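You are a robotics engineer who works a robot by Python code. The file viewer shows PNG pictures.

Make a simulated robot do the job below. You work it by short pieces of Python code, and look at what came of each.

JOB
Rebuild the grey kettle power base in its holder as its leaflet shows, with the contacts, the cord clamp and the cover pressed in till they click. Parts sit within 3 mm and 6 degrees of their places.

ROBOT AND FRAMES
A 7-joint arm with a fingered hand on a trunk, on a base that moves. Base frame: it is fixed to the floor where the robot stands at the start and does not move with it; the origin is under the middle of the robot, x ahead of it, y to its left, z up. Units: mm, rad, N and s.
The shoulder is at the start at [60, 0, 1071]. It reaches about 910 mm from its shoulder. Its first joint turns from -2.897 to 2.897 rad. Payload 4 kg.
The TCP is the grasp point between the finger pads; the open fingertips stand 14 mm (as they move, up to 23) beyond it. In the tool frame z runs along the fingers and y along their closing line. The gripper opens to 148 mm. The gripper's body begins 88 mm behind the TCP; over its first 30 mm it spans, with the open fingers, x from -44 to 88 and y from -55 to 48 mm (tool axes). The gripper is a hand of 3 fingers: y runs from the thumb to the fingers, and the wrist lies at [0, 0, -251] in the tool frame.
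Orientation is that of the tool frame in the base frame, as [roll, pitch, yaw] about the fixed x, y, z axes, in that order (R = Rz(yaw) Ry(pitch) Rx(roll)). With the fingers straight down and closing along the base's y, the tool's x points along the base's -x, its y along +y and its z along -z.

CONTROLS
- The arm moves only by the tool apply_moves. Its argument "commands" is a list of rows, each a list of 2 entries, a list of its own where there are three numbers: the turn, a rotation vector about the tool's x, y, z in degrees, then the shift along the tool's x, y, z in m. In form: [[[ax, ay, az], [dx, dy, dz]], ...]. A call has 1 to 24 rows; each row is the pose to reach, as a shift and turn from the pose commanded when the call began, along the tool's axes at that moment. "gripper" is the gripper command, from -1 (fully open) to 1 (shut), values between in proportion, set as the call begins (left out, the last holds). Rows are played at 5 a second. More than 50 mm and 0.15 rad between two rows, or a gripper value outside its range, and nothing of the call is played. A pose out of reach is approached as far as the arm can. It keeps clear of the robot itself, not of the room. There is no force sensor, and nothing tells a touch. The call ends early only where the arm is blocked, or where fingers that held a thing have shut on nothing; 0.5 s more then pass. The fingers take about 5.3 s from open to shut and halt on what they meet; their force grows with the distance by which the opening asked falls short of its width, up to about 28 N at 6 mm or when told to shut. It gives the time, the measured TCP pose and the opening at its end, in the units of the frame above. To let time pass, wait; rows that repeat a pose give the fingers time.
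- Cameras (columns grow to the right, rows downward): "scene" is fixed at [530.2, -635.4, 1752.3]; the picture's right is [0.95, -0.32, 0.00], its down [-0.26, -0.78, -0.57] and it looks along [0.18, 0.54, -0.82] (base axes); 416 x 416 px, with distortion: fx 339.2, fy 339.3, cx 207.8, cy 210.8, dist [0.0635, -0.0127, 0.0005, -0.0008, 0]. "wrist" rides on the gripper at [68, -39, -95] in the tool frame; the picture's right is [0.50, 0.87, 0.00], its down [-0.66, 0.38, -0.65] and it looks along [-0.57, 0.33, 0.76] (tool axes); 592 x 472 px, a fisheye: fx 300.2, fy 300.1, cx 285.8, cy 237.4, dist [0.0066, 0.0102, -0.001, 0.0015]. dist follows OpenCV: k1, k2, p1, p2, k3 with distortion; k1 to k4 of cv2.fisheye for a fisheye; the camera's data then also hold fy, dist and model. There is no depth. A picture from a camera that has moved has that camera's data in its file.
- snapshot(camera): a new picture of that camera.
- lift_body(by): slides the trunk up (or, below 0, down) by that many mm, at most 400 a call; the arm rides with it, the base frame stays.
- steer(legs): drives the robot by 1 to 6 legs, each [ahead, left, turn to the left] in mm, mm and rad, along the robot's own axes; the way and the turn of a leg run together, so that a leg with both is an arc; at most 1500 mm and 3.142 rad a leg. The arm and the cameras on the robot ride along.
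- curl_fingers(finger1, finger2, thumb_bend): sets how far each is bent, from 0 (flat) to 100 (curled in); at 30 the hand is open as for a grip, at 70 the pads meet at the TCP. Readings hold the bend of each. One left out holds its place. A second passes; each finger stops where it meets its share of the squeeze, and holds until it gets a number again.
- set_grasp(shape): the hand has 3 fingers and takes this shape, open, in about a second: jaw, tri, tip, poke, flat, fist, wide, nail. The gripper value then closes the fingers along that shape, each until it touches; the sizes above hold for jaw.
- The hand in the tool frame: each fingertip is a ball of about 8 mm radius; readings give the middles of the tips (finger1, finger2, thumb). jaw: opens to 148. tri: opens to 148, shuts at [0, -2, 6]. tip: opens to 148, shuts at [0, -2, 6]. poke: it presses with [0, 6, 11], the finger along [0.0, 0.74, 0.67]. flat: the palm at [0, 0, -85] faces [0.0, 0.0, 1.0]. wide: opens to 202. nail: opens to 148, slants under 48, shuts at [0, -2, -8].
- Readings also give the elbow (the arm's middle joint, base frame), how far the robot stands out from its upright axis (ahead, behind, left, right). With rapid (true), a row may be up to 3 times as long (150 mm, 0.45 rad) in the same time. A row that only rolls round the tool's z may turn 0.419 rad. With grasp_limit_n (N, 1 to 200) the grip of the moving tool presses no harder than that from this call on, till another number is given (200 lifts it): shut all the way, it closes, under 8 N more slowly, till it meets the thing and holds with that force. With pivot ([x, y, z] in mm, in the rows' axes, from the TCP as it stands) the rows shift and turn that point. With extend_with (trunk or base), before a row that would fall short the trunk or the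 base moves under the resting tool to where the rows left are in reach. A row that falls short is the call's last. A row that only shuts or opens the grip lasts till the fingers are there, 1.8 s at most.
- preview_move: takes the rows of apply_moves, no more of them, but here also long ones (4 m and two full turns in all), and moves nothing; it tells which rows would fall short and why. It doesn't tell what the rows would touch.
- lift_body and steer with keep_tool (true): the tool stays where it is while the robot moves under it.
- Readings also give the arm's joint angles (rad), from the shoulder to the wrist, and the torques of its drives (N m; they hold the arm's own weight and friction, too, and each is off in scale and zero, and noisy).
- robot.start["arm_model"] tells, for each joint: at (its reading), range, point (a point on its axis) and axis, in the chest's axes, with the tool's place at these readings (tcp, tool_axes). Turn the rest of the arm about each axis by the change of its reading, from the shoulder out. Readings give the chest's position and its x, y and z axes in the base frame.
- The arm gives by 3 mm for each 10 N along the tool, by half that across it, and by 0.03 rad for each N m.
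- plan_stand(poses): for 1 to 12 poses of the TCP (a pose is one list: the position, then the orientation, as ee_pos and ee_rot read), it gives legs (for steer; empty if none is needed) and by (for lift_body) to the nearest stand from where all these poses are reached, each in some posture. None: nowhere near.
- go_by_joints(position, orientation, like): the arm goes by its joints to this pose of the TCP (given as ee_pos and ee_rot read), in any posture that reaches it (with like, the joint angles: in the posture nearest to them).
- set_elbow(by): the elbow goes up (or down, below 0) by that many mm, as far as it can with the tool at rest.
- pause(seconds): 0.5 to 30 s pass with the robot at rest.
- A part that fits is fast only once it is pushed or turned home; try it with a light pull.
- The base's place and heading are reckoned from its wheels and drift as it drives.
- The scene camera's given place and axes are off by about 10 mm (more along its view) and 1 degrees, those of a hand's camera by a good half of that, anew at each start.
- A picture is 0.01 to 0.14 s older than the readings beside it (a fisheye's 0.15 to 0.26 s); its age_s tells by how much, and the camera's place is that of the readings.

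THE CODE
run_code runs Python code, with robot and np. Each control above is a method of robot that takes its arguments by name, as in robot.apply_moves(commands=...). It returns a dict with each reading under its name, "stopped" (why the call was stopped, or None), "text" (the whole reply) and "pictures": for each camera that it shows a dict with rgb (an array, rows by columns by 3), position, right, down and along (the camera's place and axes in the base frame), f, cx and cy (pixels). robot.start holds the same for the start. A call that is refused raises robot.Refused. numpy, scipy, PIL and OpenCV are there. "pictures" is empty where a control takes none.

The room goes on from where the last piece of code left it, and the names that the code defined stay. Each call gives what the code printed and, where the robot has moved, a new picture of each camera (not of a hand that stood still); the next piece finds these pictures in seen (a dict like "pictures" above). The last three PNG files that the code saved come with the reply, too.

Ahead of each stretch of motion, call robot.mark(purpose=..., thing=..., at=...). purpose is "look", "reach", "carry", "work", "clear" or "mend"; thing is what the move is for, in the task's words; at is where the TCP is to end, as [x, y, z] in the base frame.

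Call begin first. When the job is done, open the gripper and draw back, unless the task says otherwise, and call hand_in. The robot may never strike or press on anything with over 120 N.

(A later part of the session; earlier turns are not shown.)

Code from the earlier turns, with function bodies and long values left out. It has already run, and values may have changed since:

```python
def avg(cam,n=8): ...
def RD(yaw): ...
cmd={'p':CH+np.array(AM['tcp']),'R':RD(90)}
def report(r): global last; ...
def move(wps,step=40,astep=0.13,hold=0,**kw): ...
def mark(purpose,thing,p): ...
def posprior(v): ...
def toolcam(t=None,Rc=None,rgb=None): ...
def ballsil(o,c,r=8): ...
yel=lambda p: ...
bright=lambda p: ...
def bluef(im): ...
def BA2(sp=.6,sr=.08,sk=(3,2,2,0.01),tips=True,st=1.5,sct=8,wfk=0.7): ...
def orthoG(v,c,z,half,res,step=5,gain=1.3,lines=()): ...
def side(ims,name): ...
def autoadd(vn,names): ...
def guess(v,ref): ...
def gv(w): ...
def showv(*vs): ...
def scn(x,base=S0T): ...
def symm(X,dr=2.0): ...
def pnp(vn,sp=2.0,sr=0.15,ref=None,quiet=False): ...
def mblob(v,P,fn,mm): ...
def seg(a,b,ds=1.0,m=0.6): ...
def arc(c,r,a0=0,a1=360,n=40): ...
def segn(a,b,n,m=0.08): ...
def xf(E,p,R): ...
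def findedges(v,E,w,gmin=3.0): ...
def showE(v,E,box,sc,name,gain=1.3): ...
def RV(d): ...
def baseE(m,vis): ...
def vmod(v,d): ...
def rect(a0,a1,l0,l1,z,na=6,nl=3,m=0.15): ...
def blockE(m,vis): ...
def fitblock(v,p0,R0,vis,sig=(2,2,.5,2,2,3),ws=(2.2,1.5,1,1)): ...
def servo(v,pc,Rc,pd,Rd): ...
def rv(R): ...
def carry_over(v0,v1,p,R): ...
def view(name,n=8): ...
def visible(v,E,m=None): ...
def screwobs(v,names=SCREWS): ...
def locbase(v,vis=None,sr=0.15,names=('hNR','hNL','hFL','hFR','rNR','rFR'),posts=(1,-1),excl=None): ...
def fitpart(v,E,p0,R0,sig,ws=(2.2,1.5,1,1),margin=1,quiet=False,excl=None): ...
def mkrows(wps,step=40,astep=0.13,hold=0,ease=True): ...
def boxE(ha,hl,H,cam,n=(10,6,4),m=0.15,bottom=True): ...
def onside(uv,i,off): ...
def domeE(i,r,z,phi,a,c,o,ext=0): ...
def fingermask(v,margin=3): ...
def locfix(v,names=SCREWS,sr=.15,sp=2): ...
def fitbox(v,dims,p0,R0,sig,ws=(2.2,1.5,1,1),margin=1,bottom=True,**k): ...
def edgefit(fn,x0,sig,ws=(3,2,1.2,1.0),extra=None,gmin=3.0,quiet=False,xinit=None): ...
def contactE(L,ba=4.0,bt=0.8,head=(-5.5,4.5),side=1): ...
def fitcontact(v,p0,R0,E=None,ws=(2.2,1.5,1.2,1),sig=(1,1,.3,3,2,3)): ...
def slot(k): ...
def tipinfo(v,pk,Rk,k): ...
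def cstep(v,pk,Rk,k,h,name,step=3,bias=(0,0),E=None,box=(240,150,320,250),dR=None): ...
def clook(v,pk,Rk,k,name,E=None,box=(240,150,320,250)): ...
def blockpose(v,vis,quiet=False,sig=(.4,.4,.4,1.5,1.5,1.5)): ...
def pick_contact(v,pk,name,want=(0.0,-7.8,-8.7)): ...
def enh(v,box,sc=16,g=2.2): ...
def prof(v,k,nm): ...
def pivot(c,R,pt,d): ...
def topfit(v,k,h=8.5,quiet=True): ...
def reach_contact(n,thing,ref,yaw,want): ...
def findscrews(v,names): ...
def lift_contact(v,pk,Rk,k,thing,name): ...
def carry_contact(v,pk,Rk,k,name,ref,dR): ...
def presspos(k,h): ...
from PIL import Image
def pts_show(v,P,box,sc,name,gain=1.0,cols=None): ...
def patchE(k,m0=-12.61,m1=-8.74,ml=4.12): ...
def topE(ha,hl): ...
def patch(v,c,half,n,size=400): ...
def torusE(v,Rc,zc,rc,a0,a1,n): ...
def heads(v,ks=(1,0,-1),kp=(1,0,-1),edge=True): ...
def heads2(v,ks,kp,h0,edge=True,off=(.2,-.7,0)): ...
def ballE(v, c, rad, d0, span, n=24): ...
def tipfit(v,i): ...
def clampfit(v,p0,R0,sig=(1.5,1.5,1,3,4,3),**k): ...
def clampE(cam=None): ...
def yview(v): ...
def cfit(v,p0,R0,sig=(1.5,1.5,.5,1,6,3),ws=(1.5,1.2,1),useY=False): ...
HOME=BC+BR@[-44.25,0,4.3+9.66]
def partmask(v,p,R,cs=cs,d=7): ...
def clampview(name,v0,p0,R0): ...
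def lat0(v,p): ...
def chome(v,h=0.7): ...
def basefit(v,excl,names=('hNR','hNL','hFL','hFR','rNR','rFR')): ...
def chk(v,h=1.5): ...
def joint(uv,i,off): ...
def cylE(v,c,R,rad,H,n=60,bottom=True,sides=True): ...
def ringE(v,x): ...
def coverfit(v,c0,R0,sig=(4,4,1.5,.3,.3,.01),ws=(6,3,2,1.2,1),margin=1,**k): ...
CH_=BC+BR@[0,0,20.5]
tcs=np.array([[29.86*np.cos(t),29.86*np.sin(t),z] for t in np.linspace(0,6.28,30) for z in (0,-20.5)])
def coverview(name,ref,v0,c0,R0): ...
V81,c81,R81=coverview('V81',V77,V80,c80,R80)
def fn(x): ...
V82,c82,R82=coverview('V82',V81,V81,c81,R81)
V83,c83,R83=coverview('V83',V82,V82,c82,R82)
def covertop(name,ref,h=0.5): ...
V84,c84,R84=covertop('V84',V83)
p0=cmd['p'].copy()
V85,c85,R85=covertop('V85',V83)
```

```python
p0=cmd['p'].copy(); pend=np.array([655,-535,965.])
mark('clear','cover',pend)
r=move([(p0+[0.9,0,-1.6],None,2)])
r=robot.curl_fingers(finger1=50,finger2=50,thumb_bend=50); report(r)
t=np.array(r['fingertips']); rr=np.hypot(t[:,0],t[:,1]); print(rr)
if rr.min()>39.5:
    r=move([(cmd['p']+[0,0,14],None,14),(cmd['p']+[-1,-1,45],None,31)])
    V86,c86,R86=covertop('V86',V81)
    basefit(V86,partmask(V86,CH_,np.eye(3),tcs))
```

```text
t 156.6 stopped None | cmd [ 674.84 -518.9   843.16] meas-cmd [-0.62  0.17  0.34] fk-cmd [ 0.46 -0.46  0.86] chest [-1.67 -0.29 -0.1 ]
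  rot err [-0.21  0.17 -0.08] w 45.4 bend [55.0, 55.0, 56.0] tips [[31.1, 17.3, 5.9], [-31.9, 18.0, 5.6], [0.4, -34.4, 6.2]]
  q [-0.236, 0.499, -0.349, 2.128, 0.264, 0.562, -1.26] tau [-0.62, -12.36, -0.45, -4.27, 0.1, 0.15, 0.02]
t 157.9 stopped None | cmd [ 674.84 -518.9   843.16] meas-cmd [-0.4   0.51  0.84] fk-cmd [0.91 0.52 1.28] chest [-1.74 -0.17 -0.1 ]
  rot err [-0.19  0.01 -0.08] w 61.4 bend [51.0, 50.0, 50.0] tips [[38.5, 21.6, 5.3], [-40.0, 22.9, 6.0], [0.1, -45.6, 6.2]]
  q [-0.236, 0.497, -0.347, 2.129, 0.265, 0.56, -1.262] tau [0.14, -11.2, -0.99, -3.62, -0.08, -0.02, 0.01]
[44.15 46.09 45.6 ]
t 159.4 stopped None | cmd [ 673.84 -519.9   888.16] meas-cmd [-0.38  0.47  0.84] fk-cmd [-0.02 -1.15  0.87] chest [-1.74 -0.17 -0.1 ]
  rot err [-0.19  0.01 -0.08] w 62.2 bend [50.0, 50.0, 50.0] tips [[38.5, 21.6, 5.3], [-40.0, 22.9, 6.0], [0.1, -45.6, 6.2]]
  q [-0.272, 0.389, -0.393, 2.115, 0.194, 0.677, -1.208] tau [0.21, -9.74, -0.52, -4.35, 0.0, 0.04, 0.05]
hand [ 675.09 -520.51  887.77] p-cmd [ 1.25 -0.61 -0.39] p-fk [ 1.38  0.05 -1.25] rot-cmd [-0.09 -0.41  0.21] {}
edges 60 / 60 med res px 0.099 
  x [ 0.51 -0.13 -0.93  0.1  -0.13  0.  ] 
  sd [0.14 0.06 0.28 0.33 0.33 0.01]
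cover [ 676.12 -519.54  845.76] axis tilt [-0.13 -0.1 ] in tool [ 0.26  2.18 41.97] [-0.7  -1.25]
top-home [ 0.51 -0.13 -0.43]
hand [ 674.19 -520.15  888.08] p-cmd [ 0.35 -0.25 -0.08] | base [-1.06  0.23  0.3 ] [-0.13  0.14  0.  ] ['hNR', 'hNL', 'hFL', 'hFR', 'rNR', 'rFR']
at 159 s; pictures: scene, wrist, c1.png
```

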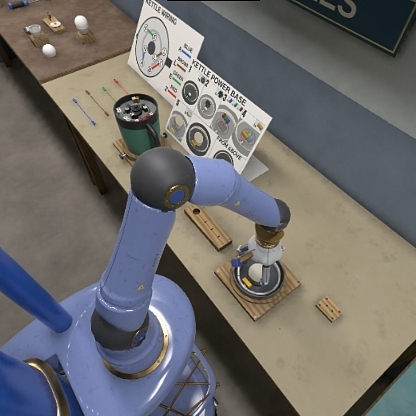

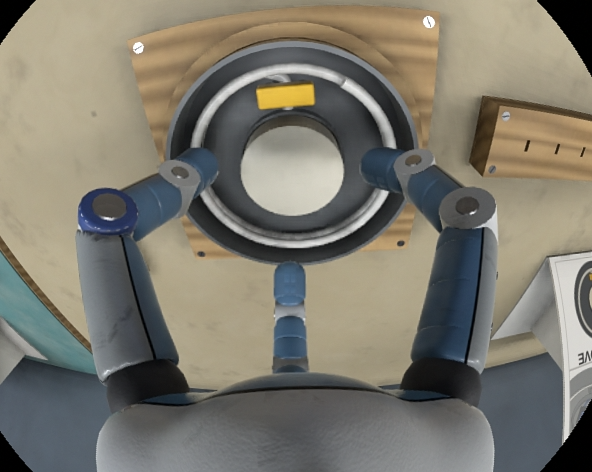

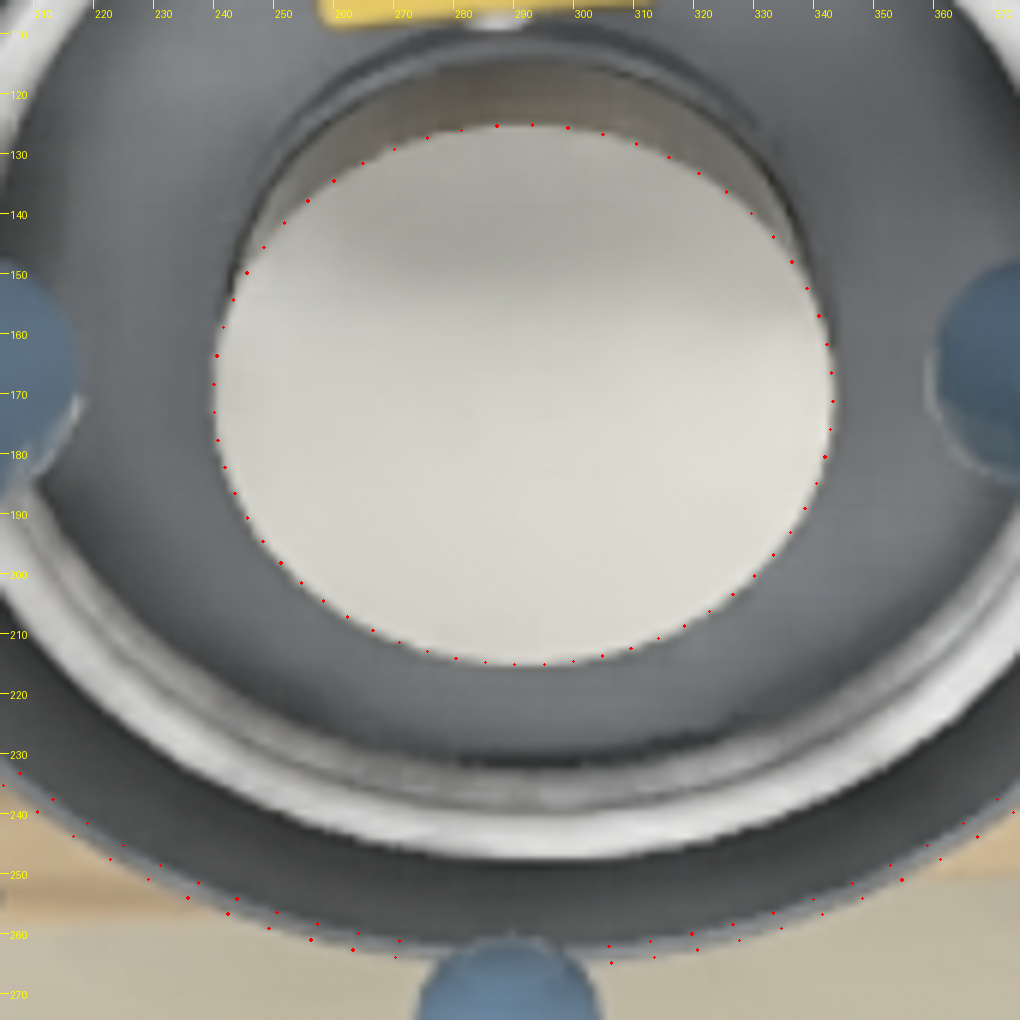

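```python
pend=np.array([660,-530,985.])
mark('clear','cover',pend)
r=move([(pend,RD(55),25)],gripper=-1)
V87,c87,R87=covertop('V87',V86)
p,R,E=fitpart(V87,topE(5.73,14.94),HOME+[.15,-.34,.6],np.eye(3),(.7,.7,.5,1,1,2),quiet=True); print('clamp',p-HOME,rv(R))
a=Image.fromarray(np.clip(avg('scene',6)['rgb'] if isinstance(avg('scene',1),dict) else avg('scene',6),0,255).astype(np.uint8)).resize((832,832),Image.BICUBIC)
b=Image.fromarray(np.clip(robot.start['pictures']['scene']['rgb'],0,255).astype(np.uint8)).resize((832,832),Image.BICUBIC)
W=Image.new('RGB',(1664,832)); W.paste(b,(0,0)); W.paste(a,(832,0)); W.save('c2.png')
```

```text
t 160.8 stopped None | cmd [ 660. -530.  985.] meas-cmd [-0.12 -1.6  -0.2 ] fk-cmd [ 0.94 -0.68  0.4 ] chest [-1.77 -0.26 -0.1 ]
  rot err [ 0.07  0.16 -0.08] w 146.7 bend [30.0, 29.0, 31.0] tips [[71.5, 41.5, 6.2], [-71.0, 41.8, 5.5], [-0.2, -81.0, 5.1]]
  q [-0.283, 0.166, -0.433, 2.051, 0.087, 0.944, -1.157] tau [0.49, -7.83, -0.19, -5.54, 0.02, 0.11, -0.08]
hand [ 661.35 -529.94  984.2 ] p-cmd [ 1.35  0.06 -0.8 ] p-fk [ 0.73  1.02 -1.02] rot-cmd [ 0.14 -0.25  0.2 ] {}
edges 60 / 60 med res px 0.094 
  x [ 0.37 -0.02 -0.84 -0.03 -0.02  0.  ] 
  sd [0.22 0.08 0.61 0.63 0.61 0.01]
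cover [ 675.97 -519.43  845.86] axis tilt [-0.02  0.03] in tool [ -5.72  16.34 138.43] [-0.09  0.27]
top-home [ 0.37 -0.02 -0.34]
clamp [ 0.13 -0.23  0.43] [-0.18  0.24  0.35]
at 161 s; pictures: scene, wrist, c1.png, c2.png
```

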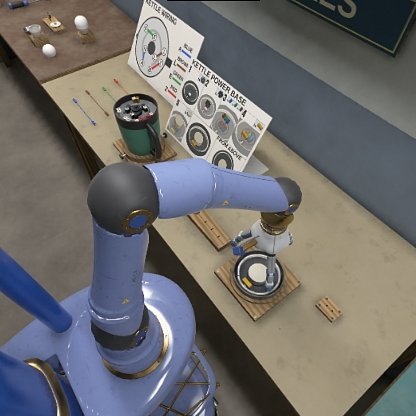

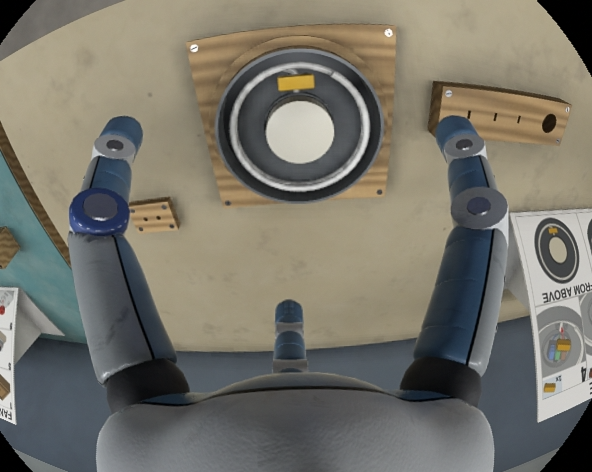

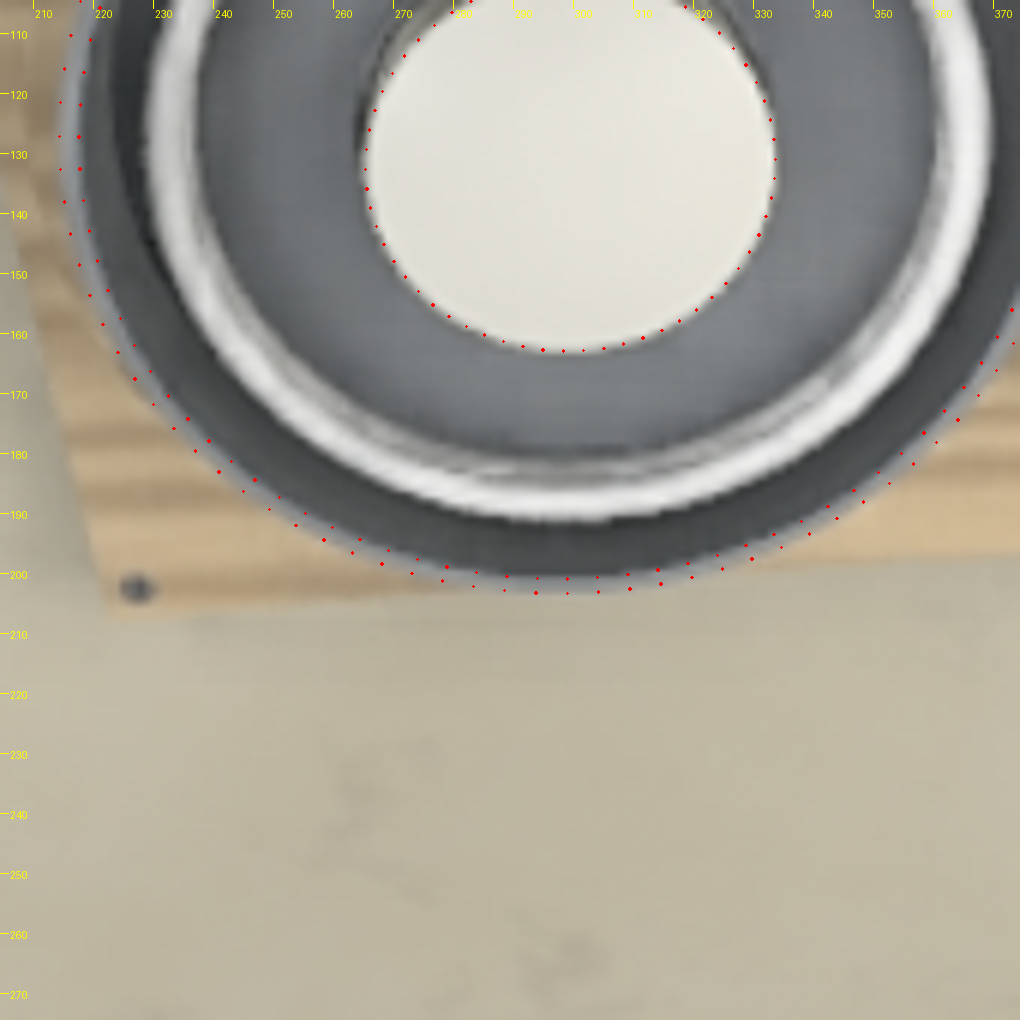

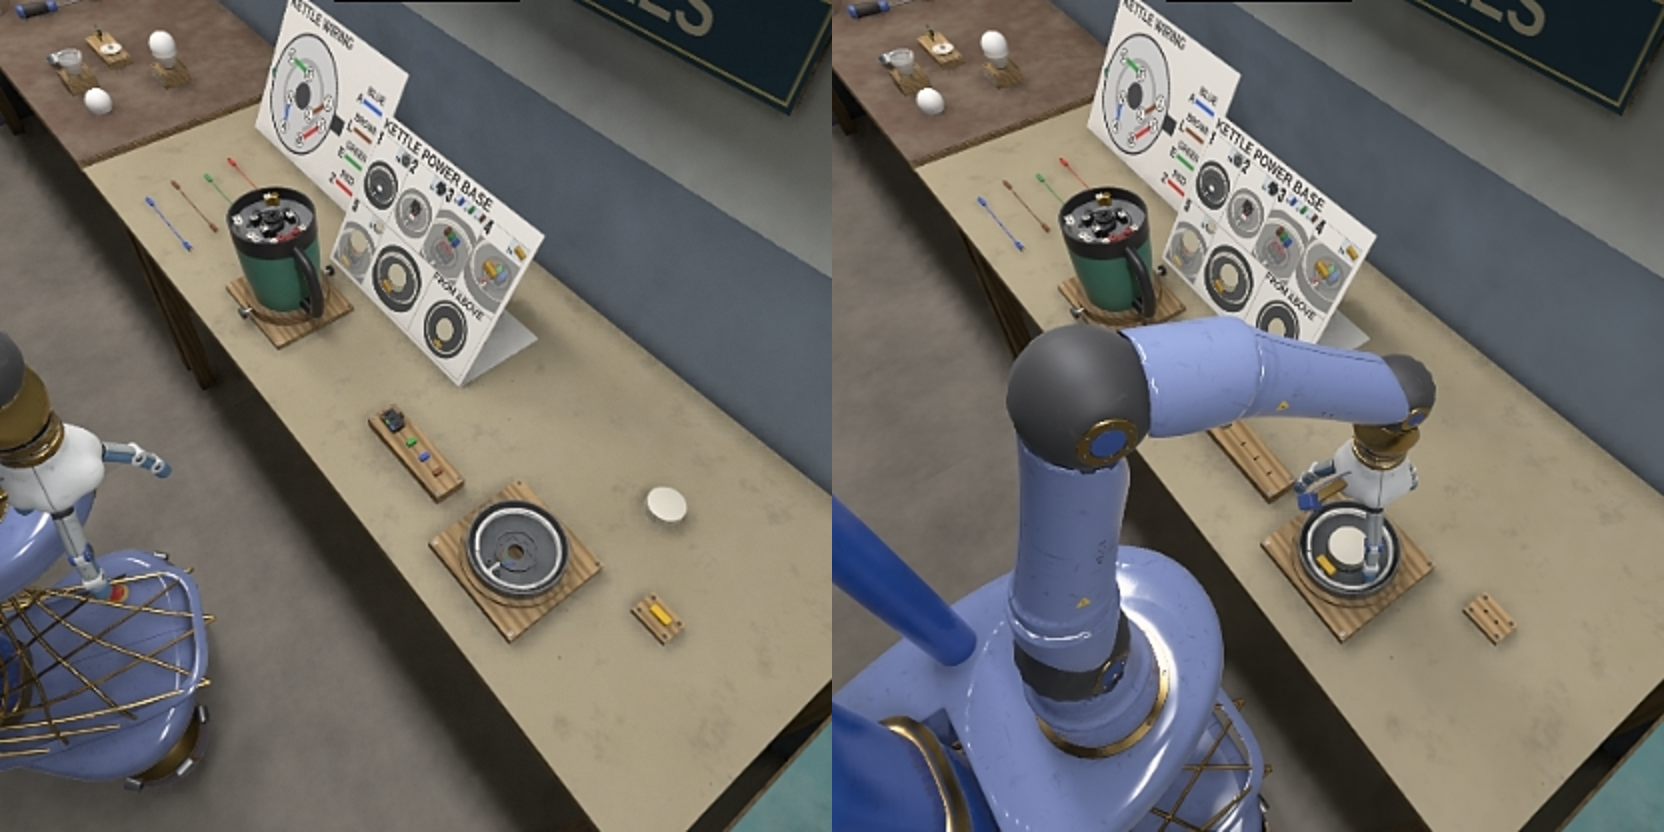

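Request:
hand_in()

```text
Handed in.
```

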